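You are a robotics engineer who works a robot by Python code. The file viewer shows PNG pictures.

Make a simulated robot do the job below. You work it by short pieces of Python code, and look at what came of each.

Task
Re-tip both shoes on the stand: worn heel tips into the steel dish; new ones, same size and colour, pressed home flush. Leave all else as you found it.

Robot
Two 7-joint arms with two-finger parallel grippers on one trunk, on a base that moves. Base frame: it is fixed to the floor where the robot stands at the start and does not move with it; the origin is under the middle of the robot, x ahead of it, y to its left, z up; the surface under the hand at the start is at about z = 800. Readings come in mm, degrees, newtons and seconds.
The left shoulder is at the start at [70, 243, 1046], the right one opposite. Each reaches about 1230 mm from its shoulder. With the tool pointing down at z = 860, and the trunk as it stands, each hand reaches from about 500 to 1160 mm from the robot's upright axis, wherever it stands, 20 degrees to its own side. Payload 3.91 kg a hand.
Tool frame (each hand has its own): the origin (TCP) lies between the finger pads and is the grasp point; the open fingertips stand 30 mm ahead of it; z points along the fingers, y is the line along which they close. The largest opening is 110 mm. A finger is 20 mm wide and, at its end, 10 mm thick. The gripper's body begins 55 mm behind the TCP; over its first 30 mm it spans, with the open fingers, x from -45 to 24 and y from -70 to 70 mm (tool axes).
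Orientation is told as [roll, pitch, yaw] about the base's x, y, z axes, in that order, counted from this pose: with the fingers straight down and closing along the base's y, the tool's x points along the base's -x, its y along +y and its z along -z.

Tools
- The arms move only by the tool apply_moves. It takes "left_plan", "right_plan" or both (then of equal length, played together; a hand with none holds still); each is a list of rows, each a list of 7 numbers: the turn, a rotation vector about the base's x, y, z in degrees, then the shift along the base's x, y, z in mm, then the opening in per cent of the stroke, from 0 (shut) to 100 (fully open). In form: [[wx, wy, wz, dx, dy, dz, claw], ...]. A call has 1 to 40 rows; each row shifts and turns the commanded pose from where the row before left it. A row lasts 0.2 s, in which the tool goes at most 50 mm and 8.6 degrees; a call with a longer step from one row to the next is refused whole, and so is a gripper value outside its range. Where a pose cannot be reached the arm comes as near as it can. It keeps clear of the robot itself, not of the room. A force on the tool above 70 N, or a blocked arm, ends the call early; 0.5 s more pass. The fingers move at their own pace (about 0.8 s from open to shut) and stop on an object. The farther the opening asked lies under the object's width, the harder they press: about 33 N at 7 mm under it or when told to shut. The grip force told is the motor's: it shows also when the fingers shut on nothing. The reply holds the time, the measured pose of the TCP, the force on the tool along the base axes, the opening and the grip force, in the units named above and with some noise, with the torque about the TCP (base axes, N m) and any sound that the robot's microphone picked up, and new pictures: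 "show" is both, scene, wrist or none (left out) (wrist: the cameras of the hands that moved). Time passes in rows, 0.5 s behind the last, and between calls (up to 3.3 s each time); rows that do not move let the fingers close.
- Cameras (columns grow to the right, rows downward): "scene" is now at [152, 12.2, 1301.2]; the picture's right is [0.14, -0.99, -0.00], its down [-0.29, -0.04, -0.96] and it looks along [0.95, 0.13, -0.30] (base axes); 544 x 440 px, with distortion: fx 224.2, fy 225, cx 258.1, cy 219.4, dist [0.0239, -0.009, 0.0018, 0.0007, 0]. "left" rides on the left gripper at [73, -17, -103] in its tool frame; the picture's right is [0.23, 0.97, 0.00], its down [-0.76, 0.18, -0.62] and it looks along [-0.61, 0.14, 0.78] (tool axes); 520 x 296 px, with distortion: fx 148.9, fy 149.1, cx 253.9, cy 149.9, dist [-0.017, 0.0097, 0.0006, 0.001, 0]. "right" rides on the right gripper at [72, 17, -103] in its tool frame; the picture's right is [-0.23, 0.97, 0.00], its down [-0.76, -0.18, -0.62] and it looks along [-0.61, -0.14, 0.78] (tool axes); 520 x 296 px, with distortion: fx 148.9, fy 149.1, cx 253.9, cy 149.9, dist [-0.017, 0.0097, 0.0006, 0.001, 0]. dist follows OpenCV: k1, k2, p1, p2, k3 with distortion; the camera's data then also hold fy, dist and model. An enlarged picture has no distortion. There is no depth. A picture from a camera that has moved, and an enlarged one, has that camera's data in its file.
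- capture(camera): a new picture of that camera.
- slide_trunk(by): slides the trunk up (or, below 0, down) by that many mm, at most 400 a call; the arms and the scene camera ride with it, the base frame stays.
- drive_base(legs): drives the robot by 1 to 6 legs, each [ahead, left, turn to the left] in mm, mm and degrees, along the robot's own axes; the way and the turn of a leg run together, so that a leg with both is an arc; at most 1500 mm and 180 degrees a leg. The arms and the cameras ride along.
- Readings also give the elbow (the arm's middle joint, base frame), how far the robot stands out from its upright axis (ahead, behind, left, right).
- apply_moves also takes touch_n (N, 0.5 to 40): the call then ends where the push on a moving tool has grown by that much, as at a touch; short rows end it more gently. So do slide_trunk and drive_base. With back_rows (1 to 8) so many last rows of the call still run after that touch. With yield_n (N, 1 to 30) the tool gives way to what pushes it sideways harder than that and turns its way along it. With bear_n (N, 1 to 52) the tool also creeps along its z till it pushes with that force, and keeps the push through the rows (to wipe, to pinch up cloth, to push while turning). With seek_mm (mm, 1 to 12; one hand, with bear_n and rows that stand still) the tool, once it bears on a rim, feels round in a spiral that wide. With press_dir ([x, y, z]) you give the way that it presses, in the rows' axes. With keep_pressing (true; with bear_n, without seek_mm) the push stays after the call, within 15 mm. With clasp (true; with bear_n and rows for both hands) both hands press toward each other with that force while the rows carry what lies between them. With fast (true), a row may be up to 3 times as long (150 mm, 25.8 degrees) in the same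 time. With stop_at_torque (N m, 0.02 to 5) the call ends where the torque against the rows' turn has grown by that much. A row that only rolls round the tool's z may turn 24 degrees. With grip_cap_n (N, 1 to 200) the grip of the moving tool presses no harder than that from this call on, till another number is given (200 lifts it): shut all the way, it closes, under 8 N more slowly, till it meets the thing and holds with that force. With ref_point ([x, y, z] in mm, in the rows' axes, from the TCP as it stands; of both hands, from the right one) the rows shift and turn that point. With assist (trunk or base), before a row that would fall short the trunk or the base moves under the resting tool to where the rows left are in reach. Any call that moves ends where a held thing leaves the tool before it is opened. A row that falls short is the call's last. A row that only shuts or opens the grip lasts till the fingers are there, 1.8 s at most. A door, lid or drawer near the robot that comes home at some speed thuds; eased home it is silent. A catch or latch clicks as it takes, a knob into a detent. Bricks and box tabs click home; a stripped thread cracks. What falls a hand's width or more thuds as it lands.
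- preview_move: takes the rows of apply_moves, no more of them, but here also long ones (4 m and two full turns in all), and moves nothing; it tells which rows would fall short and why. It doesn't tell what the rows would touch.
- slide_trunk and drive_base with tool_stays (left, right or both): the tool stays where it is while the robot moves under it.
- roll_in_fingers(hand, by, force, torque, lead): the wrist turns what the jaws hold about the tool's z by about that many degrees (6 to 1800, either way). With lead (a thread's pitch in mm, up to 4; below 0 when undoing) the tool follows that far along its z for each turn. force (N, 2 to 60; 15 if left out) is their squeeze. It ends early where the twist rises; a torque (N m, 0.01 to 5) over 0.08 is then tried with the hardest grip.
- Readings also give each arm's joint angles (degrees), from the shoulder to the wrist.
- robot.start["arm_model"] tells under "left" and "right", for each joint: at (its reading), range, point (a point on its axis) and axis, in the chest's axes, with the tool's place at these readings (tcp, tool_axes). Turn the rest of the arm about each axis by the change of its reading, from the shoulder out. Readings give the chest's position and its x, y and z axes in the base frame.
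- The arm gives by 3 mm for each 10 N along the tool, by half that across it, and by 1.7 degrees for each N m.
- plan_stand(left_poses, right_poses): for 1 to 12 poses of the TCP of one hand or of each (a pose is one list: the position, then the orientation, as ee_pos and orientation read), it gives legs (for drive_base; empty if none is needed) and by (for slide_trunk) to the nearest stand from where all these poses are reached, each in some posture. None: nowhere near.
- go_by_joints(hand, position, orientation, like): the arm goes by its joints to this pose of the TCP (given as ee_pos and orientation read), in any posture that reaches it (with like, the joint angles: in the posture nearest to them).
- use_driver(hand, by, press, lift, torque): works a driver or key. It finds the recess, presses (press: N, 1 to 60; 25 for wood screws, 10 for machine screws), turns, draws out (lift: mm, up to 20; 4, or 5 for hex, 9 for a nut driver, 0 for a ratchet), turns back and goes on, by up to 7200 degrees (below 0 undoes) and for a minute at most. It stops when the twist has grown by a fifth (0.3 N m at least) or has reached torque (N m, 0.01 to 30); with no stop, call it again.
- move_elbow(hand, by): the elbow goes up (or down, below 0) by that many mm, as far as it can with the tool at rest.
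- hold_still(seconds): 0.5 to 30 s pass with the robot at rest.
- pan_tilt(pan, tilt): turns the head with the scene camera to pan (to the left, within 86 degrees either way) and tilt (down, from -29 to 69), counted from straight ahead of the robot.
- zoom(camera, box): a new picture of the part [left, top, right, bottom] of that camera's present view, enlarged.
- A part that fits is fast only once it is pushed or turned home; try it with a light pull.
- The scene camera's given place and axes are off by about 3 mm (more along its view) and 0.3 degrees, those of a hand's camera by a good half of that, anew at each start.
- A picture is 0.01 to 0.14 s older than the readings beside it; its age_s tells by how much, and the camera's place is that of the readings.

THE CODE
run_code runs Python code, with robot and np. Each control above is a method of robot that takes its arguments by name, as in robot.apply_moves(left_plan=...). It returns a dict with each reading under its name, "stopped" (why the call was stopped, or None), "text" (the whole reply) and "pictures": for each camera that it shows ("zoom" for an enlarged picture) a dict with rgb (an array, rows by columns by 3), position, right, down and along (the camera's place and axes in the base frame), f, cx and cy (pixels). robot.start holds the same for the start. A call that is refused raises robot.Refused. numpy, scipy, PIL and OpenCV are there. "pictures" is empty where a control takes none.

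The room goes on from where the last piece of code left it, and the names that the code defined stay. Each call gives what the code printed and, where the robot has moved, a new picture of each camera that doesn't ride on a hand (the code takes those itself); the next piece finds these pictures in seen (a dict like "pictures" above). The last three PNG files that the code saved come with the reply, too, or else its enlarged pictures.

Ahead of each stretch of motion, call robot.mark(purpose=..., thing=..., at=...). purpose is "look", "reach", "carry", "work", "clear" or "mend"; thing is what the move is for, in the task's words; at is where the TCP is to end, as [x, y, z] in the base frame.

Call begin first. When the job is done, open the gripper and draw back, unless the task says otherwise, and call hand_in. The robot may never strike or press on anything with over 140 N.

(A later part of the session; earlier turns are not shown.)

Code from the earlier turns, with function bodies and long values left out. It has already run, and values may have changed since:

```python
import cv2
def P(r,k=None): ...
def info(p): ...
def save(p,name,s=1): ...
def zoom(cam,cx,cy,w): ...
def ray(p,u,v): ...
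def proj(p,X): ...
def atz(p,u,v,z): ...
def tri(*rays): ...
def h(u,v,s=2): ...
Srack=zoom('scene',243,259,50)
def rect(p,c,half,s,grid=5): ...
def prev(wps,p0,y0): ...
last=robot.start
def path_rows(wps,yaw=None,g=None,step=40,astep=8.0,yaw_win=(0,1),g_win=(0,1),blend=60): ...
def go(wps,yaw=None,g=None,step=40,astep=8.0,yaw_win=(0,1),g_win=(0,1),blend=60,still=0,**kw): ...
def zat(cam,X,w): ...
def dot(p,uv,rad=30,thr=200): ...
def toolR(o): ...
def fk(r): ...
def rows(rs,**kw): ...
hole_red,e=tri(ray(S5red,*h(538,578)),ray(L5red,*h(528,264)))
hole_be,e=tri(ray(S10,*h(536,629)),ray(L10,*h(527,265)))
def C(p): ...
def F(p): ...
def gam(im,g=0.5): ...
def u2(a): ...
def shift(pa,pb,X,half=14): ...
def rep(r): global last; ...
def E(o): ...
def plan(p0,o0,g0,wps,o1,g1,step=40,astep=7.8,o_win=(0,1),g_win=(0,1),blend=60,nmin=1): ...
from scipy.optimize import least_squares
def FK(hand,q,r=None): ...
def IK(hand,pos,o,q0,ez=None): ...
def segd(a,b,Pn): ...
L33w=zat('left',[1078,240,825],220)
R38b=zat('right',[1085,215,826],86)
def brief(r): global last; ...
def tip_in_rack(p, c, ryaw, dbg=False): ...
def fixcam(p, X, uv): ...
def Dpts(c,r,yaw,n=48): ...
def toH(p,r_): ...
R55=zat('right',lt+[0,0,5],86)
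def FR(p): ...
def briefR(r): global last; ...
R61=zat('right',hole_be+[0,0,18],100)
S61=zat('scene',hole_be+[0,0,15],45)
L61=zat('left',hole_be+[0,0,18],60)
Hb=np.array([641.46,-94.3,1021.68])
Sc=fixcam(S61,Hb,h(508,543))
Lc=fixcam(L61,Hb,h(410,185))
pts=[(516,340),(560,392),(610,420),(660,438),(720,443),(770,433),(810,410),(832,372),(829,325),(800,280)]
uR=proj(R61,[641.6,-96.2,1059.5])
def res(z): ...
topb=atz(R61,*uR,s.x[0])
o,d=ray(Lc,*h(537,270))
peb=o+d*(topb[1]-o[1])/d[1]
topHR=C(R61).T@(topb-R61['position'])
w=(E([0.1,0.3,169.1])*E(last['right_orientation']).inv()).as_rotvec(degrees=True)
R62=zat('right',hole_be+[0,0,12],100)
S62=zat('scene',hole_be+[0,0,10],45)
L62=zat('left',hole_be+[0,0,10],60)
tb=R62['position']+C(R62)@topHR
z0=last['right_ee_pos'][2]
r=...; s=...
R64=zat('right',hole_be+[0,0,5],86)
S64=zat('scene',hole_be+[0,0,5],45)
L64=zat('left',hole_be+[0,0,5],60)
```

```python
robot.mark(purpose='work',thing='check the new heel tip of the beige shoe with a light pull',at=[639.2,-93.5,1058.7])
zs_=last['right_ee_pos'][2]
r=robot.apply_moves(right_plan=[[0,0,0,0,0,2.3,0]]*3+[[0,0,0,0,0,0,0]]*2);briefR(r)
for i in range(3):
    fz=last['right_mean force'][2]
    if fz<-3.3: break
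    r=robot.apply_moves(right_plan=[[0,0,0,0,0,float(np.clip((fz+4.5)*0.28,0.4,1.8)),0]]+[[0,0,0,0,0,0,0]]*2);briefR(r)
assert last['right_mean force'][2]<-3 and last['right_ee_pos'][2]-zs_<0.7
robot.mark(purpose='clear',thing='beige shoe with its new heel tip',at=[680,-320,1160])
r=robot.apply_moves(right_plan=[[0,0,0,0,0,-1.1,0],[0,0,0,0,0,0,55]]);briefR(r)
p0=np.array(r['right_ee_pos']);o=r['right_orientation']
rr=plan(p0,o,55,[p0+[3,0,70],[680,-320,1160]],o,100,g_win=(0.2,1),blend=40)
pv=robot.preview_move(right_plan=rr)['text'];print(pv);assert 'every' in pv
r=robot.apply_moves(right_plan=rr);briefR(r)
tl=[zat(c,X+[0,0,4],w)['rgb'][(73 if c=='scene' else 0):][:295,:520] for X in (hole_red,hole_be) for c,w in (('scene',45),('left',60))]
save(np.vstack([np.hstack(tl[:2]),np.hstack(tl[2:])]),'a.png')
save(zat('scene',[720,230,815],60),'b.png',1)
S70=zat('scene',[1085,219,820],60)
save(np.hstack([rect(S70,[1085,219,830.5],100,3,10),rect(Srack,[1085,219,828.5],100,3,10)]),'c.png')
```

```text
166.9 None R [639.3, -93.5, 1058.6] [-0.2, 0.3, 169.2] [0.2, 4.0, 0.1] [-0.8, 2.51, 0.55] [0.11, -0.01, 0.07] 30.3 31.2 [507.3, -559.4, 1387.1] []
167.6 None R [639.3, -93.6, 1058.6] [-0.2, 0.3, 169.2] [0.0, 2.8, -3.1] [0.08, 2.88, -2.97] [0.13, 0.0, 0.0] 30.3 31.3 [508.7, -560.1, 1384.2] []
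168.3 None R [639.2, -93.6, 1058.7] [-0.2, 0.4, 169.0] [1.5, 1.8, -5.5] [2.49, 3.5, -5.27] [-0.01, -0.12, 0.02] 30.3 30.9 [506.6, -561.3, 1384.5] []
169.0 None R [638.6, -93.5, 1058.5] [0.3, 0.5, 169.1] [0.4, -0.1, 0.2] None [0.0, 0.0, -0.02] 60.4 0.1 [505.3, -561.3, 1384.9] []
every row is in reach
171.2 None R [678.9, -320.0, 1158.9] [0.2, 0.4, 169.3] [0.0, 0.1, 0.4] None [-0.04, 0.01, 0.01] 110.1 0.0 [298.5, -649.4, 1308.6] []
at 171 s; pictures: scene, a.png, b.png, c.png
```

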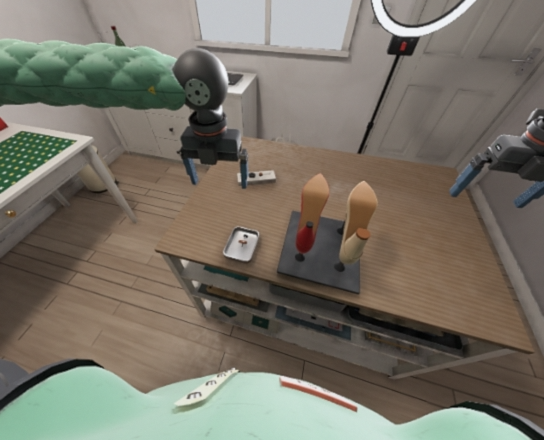

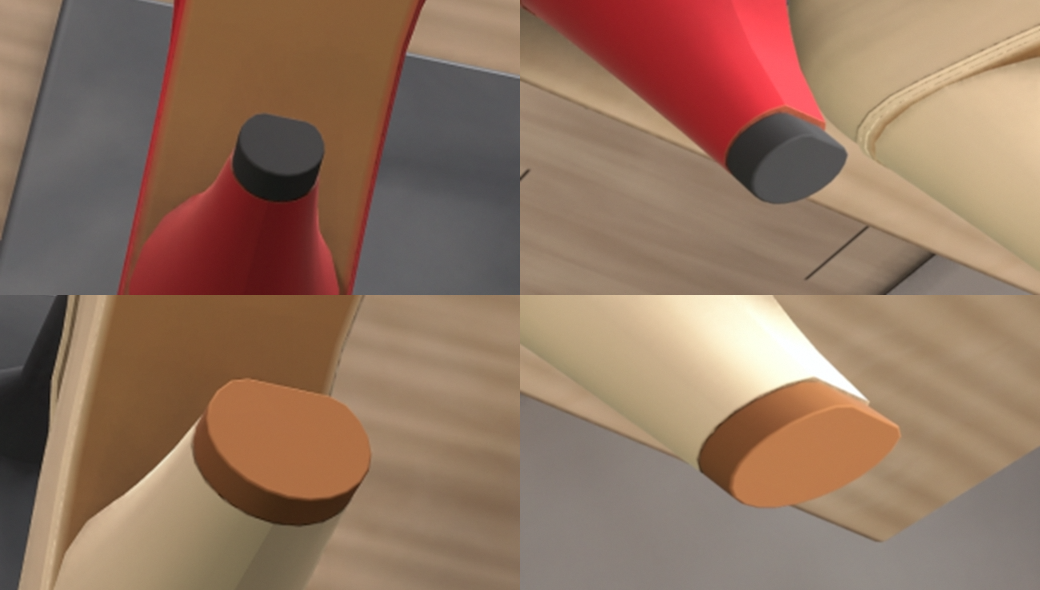

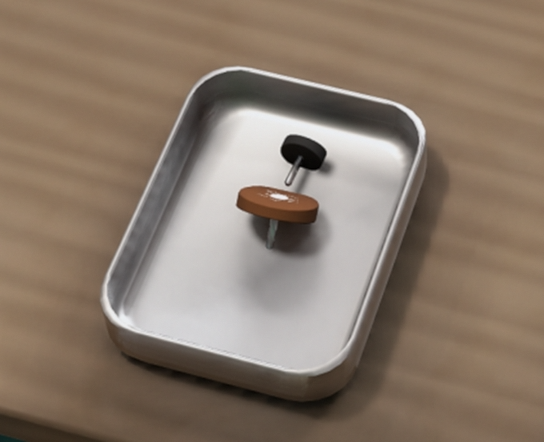

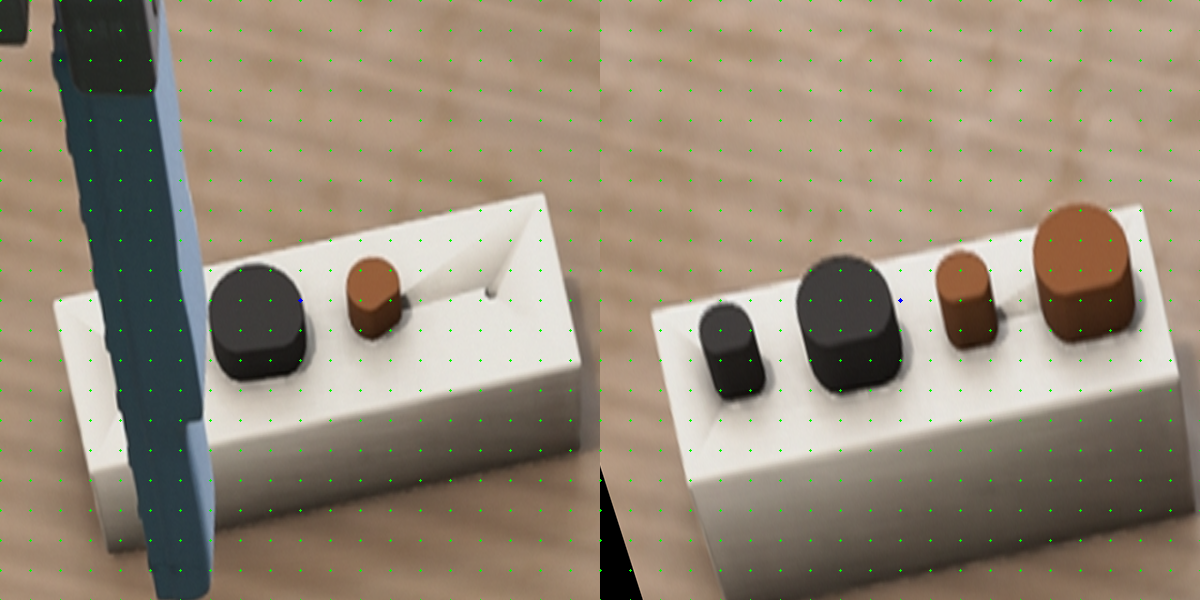

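```python
st=np.array([1090.5,194.5,830.5])
S71=zat('scene',st,45)
R71=R38b
print(R55['position'])
save(gam(np.vstack([np.hstack([rect(S71,st,20,12),rect(Srack,[1093,199,828.5],20,12)]),np.hstack([rect(L33w,[1089,199,830.5],20,12),rect(R38b,[1089,197,830.5],20,12)])]),0.8),'a.png')
```

```text
[1051.   106.8  983.5]
at 171 s; pictures: a.png
```

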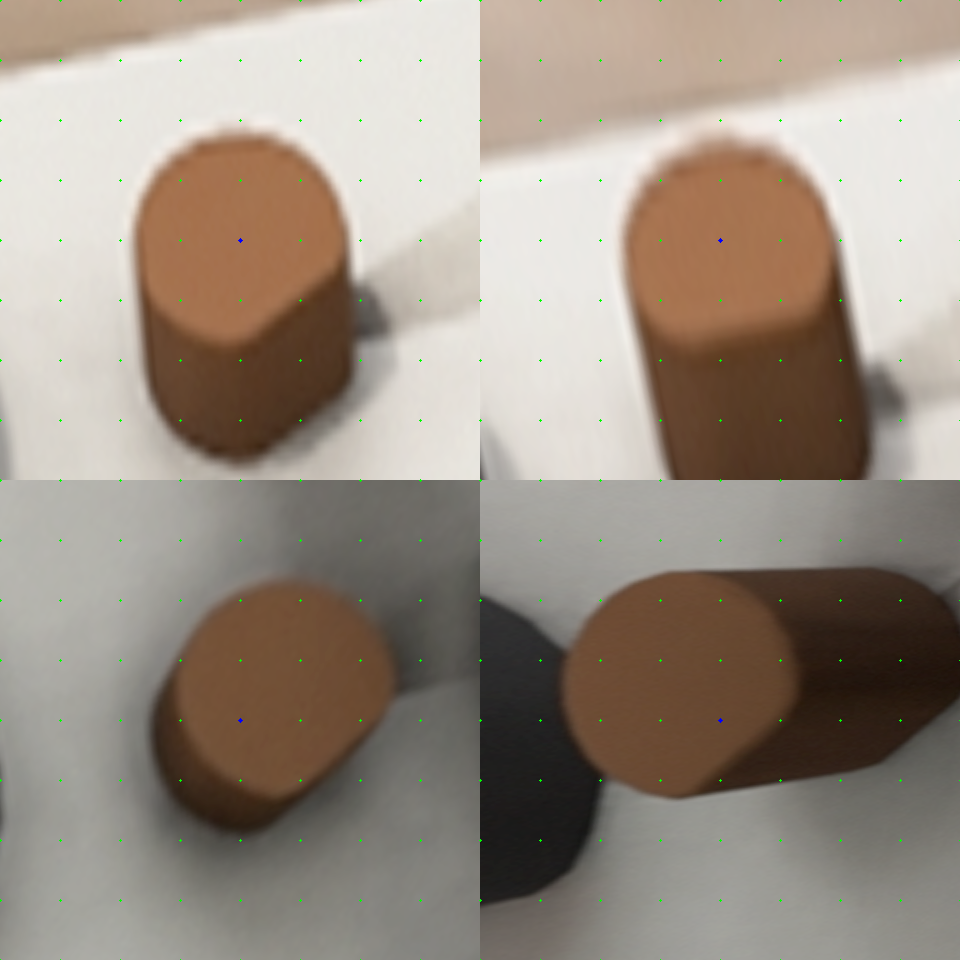

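```python
robot.mark(purpose='mend',thing='turn the spare small brown heel tip back as it was',at=[1089.5,194.5,859])
rl=plan(last['left_ee_pos'],last['left_orientation'],100,[[1075,200,1010],[1089.5,194.5,874]],[0,0,87],22,o_win=(0,0.85),g_win=(0,0.8),blend=90)
pv=robot.preview_move(left_plan=rl)['text'];print(pv);assert 'every' in pv
r=robot.apply_moves(left_plan=rl);brief(r)
L72=zat('left',st,86);f=F(L72);print(f)
save(gam(rect(L72,[f[0],f[1],830.3],30,12),0.8),'a.png')
S72=zat('scene',st,45);save(S72,'c.png',2)
```

```text
every row is in reach
175.6 None L [1091.2, 195.8, 872.5] [0.4, -0.2, 87.1] [0.5, 0.1, -0.1] None [-0.01, 0.02, -0.03] 23.5 0.0 | R [679.1, -320.1, 1158.8] [-0.3, 0.1, 0.5] None [-0.02, 0.02, -0.03] 110.1 []
[1093.1   198.33  838.36]
at 176 s; pictures: scene, a.png, c.png
```

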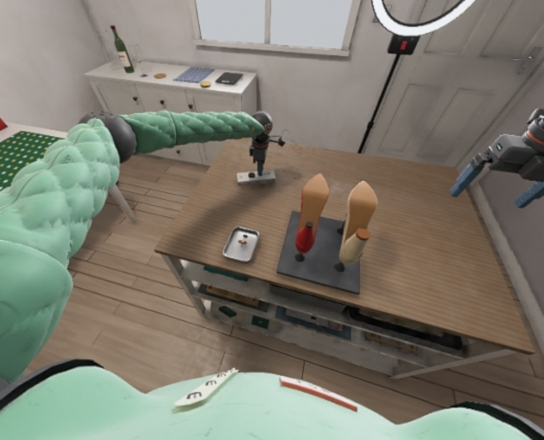

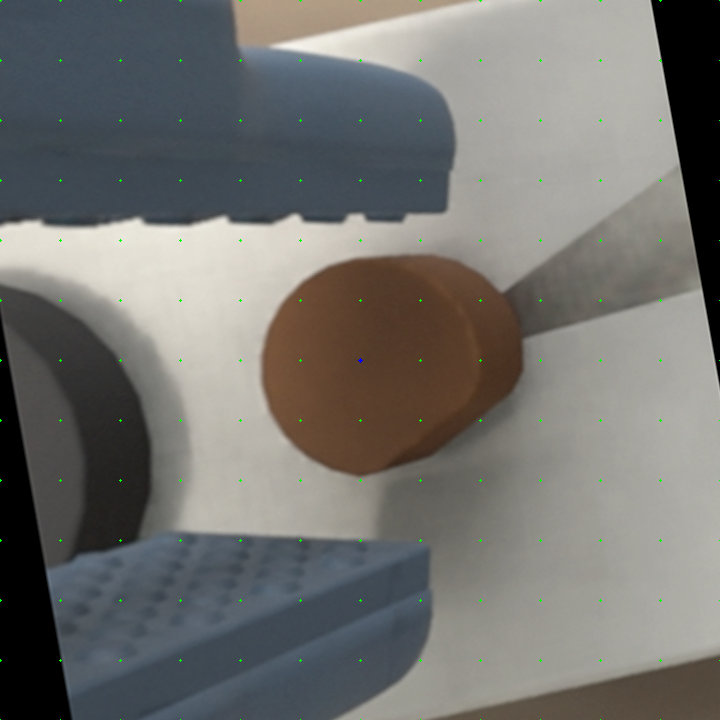

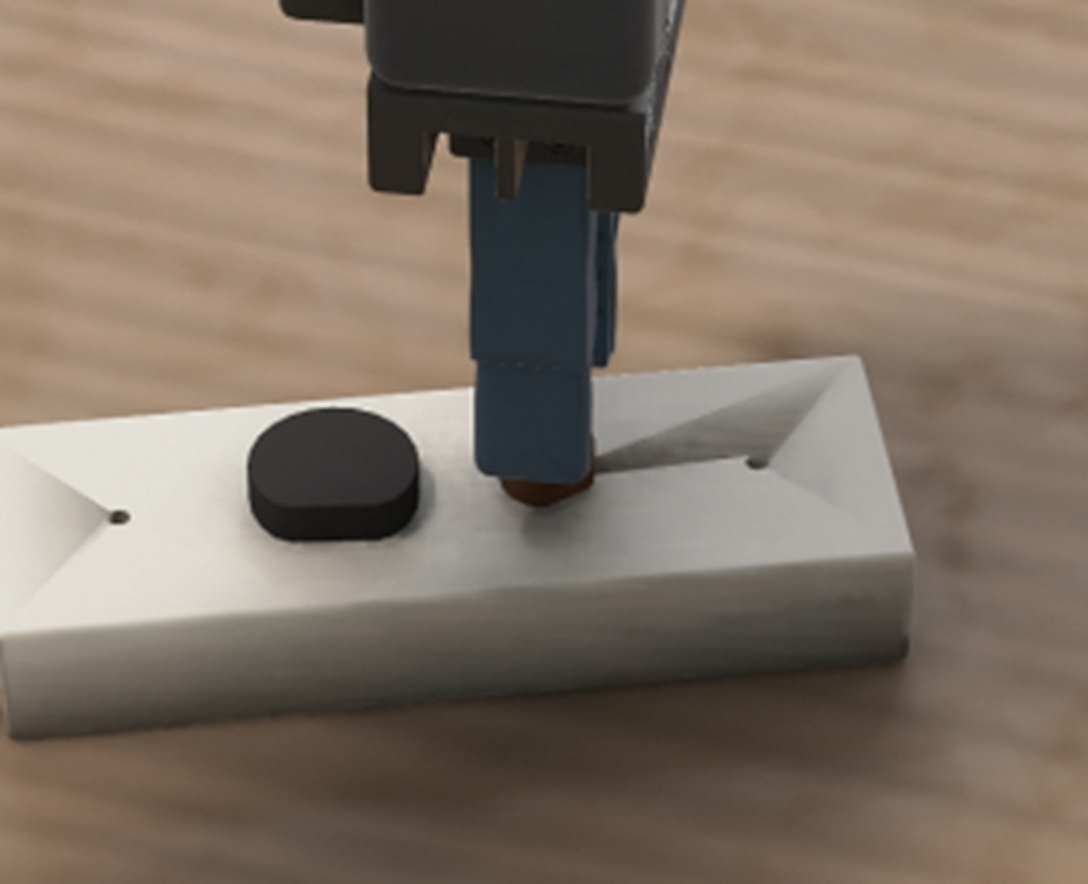

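```python
r=robot.apply_moves(left_plan=[[0,0,0,-0.5,-0.9,-4,22],[0,0,0,0,0,-4.5,22],[0,0,0,0,0,-3,22],[0,0,0,0,0,-1.5,22],[0,0,0,0,0,0,22]]);brief(r)
def browncentre(p):
    f=FR(p) if False else F(p);im=rect(p,[f[0],f[1],830.3],16,20,0).astype(float)
    m=((im[...,0]-im[...,2])/(im[...,0]+1)>0.42).astype(np.uint8);m=cv2.morphologyEx(m,cv2.MORPH_OPEN,np.ones((7,7)))
    cs=max(cv2.findContours(m,cv2.RETR_EXTERNAL,cv2.CHAIN_APPROX_NONE)[0],key=cv2.contourArea)[:,0]
    xy=np.stack([-(cs[:,1]-319.5)/20,-(cs[:,0]-319.5)/20],1);v=(f-p['position'])[:2];v/=np.linalg.norm(v);s=xy@v;arc=xy[s>s.max()-5]
    return least_squares(lambda x:np.linalg.norm(arc-x,axis=1)-9,xy.mean(0),loss='soft_l1',f_scale=.1).x
L73=zat('left',st,86);c=browncentre(L73);print(c,F(L73))
assert np.linalg.norm(c)<2.5
r=robot.apply_moves(left_plan=[[0,0,0,float(c[0]),float(c[1]*.7),0,22],[0,0,0,0,0,0,22],[0,0,0,0,0,0,22],[0,0,0,0,0,0,0],[0,0,0,0,0,0,0]],grip_cap_n=3);brief(r)
L74=zat('left',st,86)
r=robot.apply_moves(left_plan=[[0,0,-27.5/6,0,0,0,0]]*6);brief(r)
L75=zat('left',st,86)
save(gam(np.hstack([rect(p,[*F(p)[:2],830.3],33,6,0) for p in (L73,L74,L75)]),0.8),'a.png')
S75=zat('scene',st,45);save(S75,'c.png',2)
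```

```text
176.8 None L [1091.3, 196.6, 860.8] [0.4, -0.3, 87.1] [-0.3, 0.0, -1.1] None [-0.03, 0.02, -0.05] 23.5 0.1 | R [679.2, -320.2, 1158.8] [0.1, 0.5, 0.1] None [0.01, 0.04, -0.03] 110.1 []
[-0.57  0.26] [1091.58  197.49  826.19]
178.3 None L [1089.7, 194.7, 859.8] [0.0, -0.4, 87.1] [0.2, -0.5, -0.5] [-0.18, -0.36, -0.28] [0.0, -0.02, -0.01] 17.6 3.4 | R [679.2, -320.2, 1158.8] [0.2, -1.0, 0.4] [0.17, -0.18, -0.13] [0.01, -0.04, -0.03] 110.1 []
180.0 None L [1090.6, 196.1, 861.7] [0.4, -0.1, 59.7] [0.4, 0.3, -0.3] None [0.0, 0.0, 0.0] 17.6 3.2 | R [679.2, -320.2, 1158.8] [-0.1, -0.5, 0.1] None [0.01, 0.01, -0.01] 110.1 []
at 180 s; pictures: scene, a.png, c.png
```

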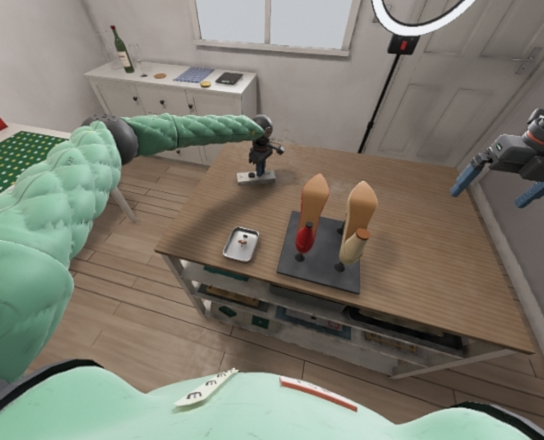

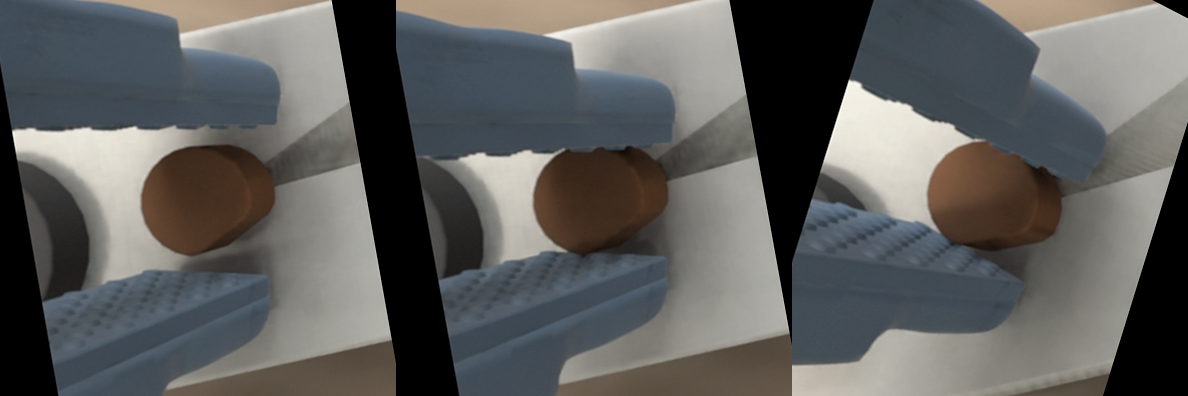

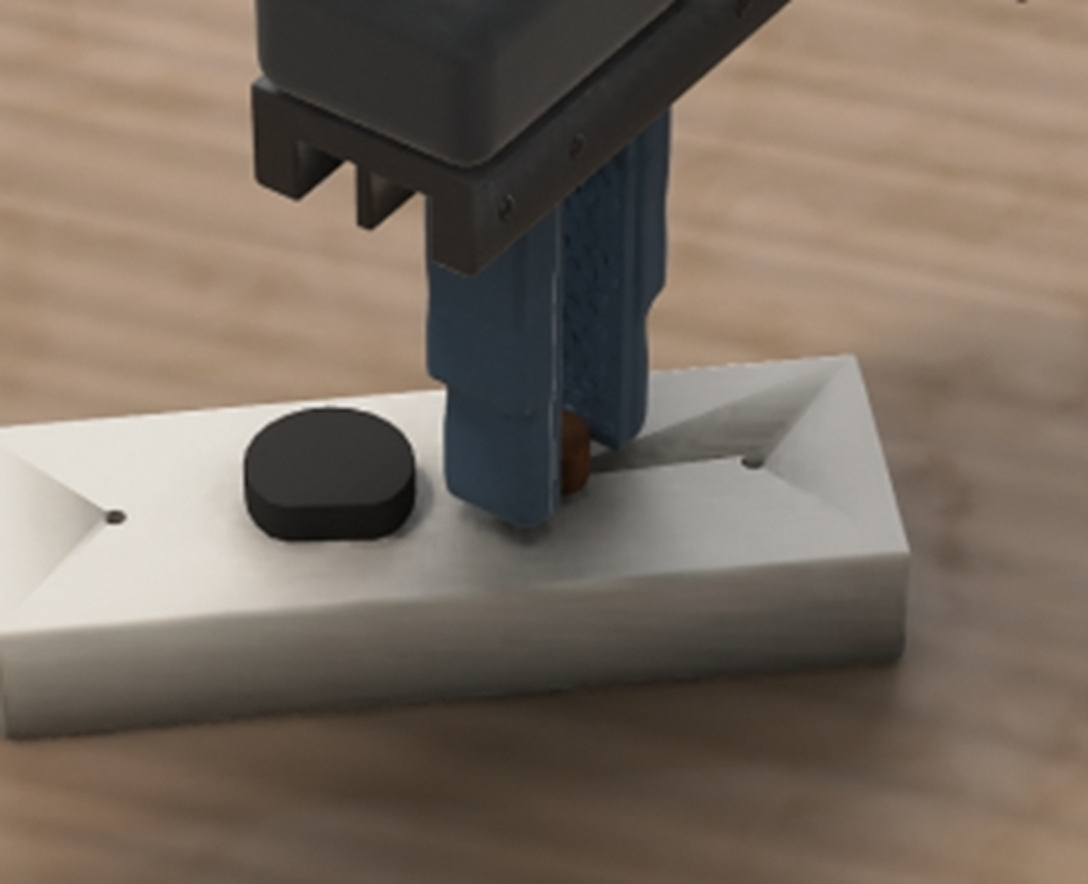

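```python
robot.mark(purpose='clear',thing='rack of new heel tips',at=[850,380,1120])
r=robot.apply_moves(left_plan=[[0,0,0,0,0,0,22]]);brief(r)
assert r['left_opening']>20
p0=np.array(r['left_ee_pos']);o=r['left_orientation']
rl=plan(p0,o,22,[p0+[0,0,90],[850,380,1120]],o,100,g_win=(0.2,0.9),blend=45)
r=robot.apply_moves(left_plan=rl,grip_cap_n=200);brief(r)
tl=[zat(c,X+[0,0,4],w)['rgb'][(73 if c=='scene' else 0):][:295,:520] for X in (hole_red,hole_be) for c,w in (('scene',45),('right',60))]
save(np.vstack([np.hstack(tl[:2]),np.hstack(tl[2:])]),'a.png')
save(zat('scene',[800,90,850],190),'b.png',2)
S76=zat('scene',[1085,219,820],60)
save(np.hstack([rect(S76,[1085,219,830.5],100,3,10),rect(Srack,[1085,219,828.5],100,3,10)]),'c.png')
```

```text
180.5 None L [1091.0, 196.5, 859.8] [0.5, -0.2, 59.6] [-0.3, 0.0, 0.2] [-0.17, 0.21, 0.23] [0.02, -0.01, 0.0] 24.6 0.1 | R [679.2, -320.2, 1158.8] [0.5, 0.4, 1.3] [-0.05, 0.4, -0.18] [-0.03, 0.0, -0.03] 110.1 []
184.0 None L [849.0, 379.7, 1120.7] [0.3, -0.1, 59.6] [0.3, -0.7, -0.6] None [0.03, -0.01, -0.01] 109.0 0.1 | R [679.1, -319.9, 1159.0] [0.0, -0.1, 1.1] None [-0.01, 0.02, -0.02] 110.1 []
at 184 s; pictures: scene, a.png, b.png, c.png
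```

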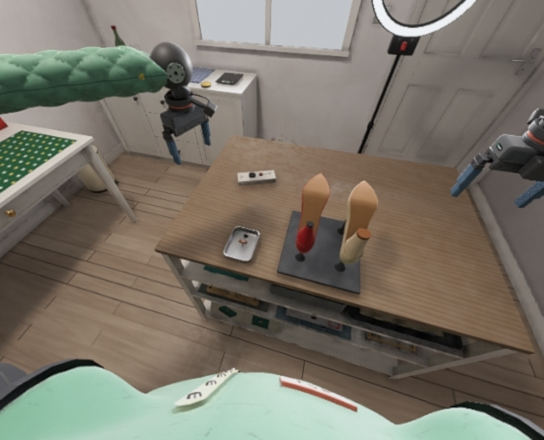

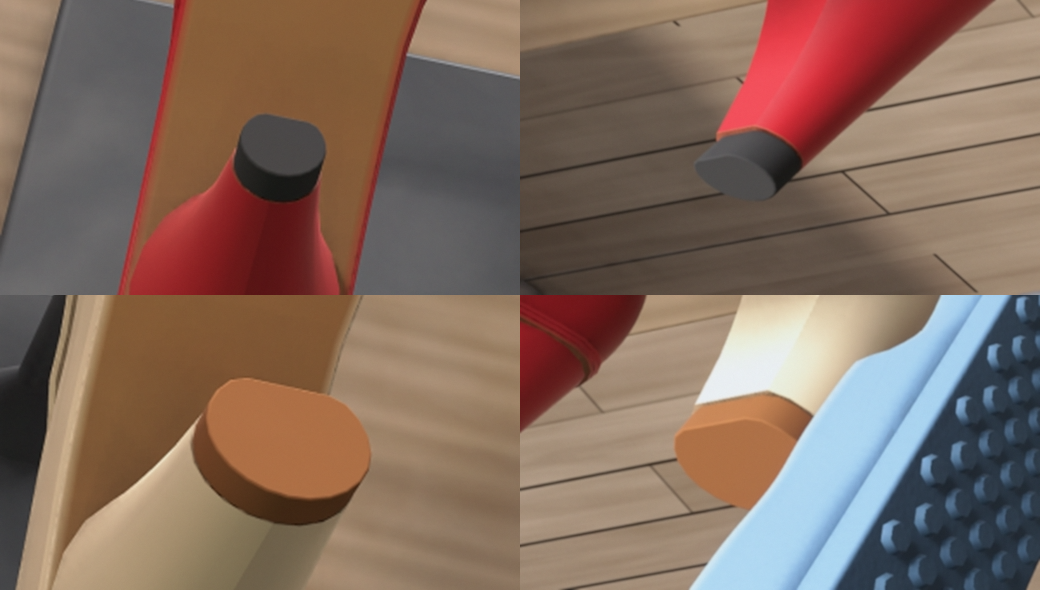

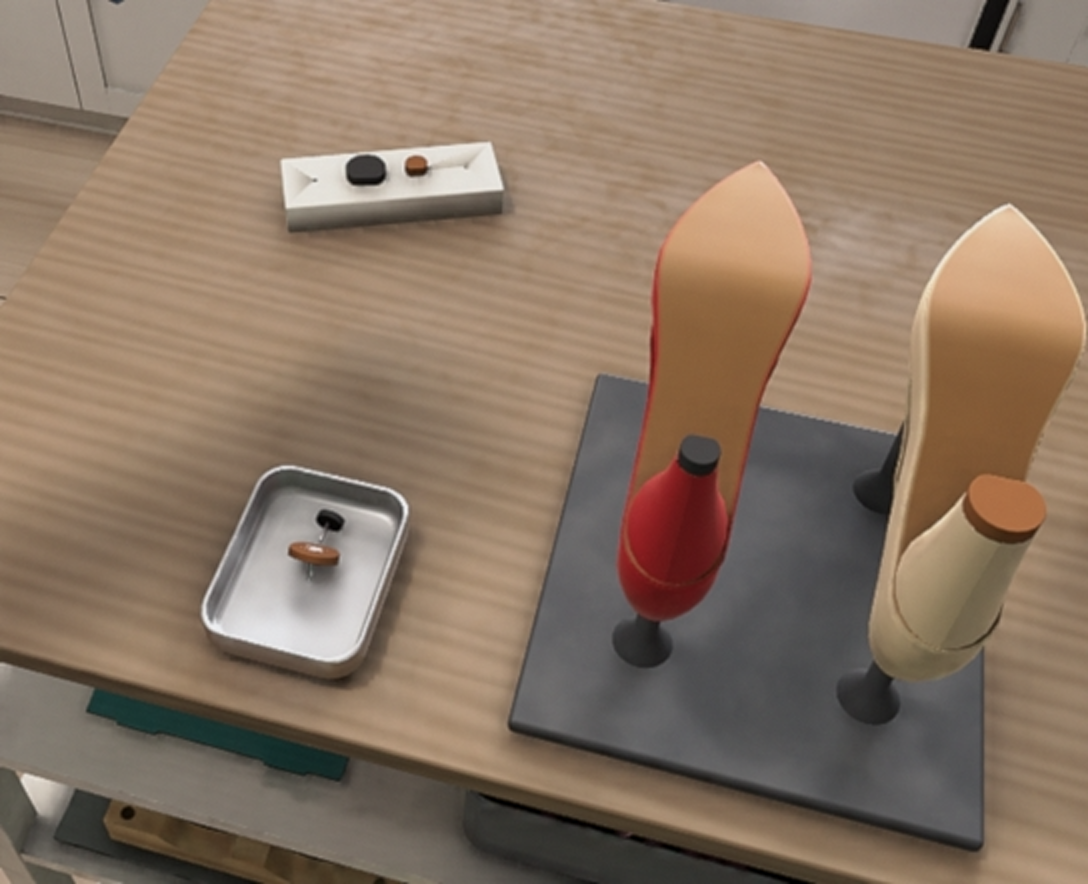

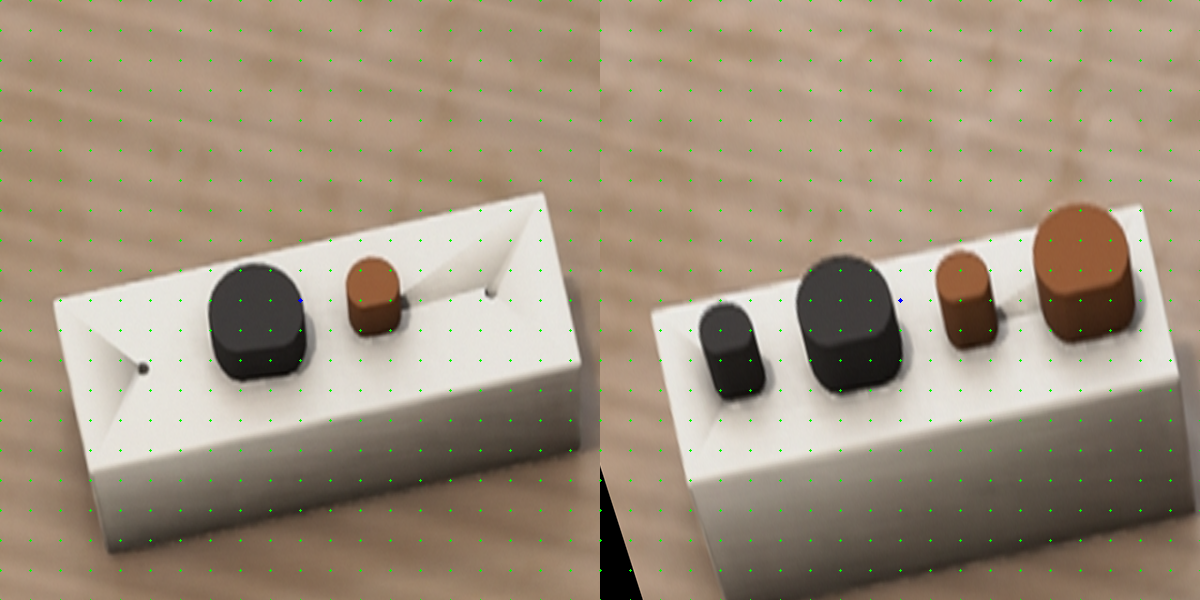

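Request:
hand_in()

```text
Handed in.
```

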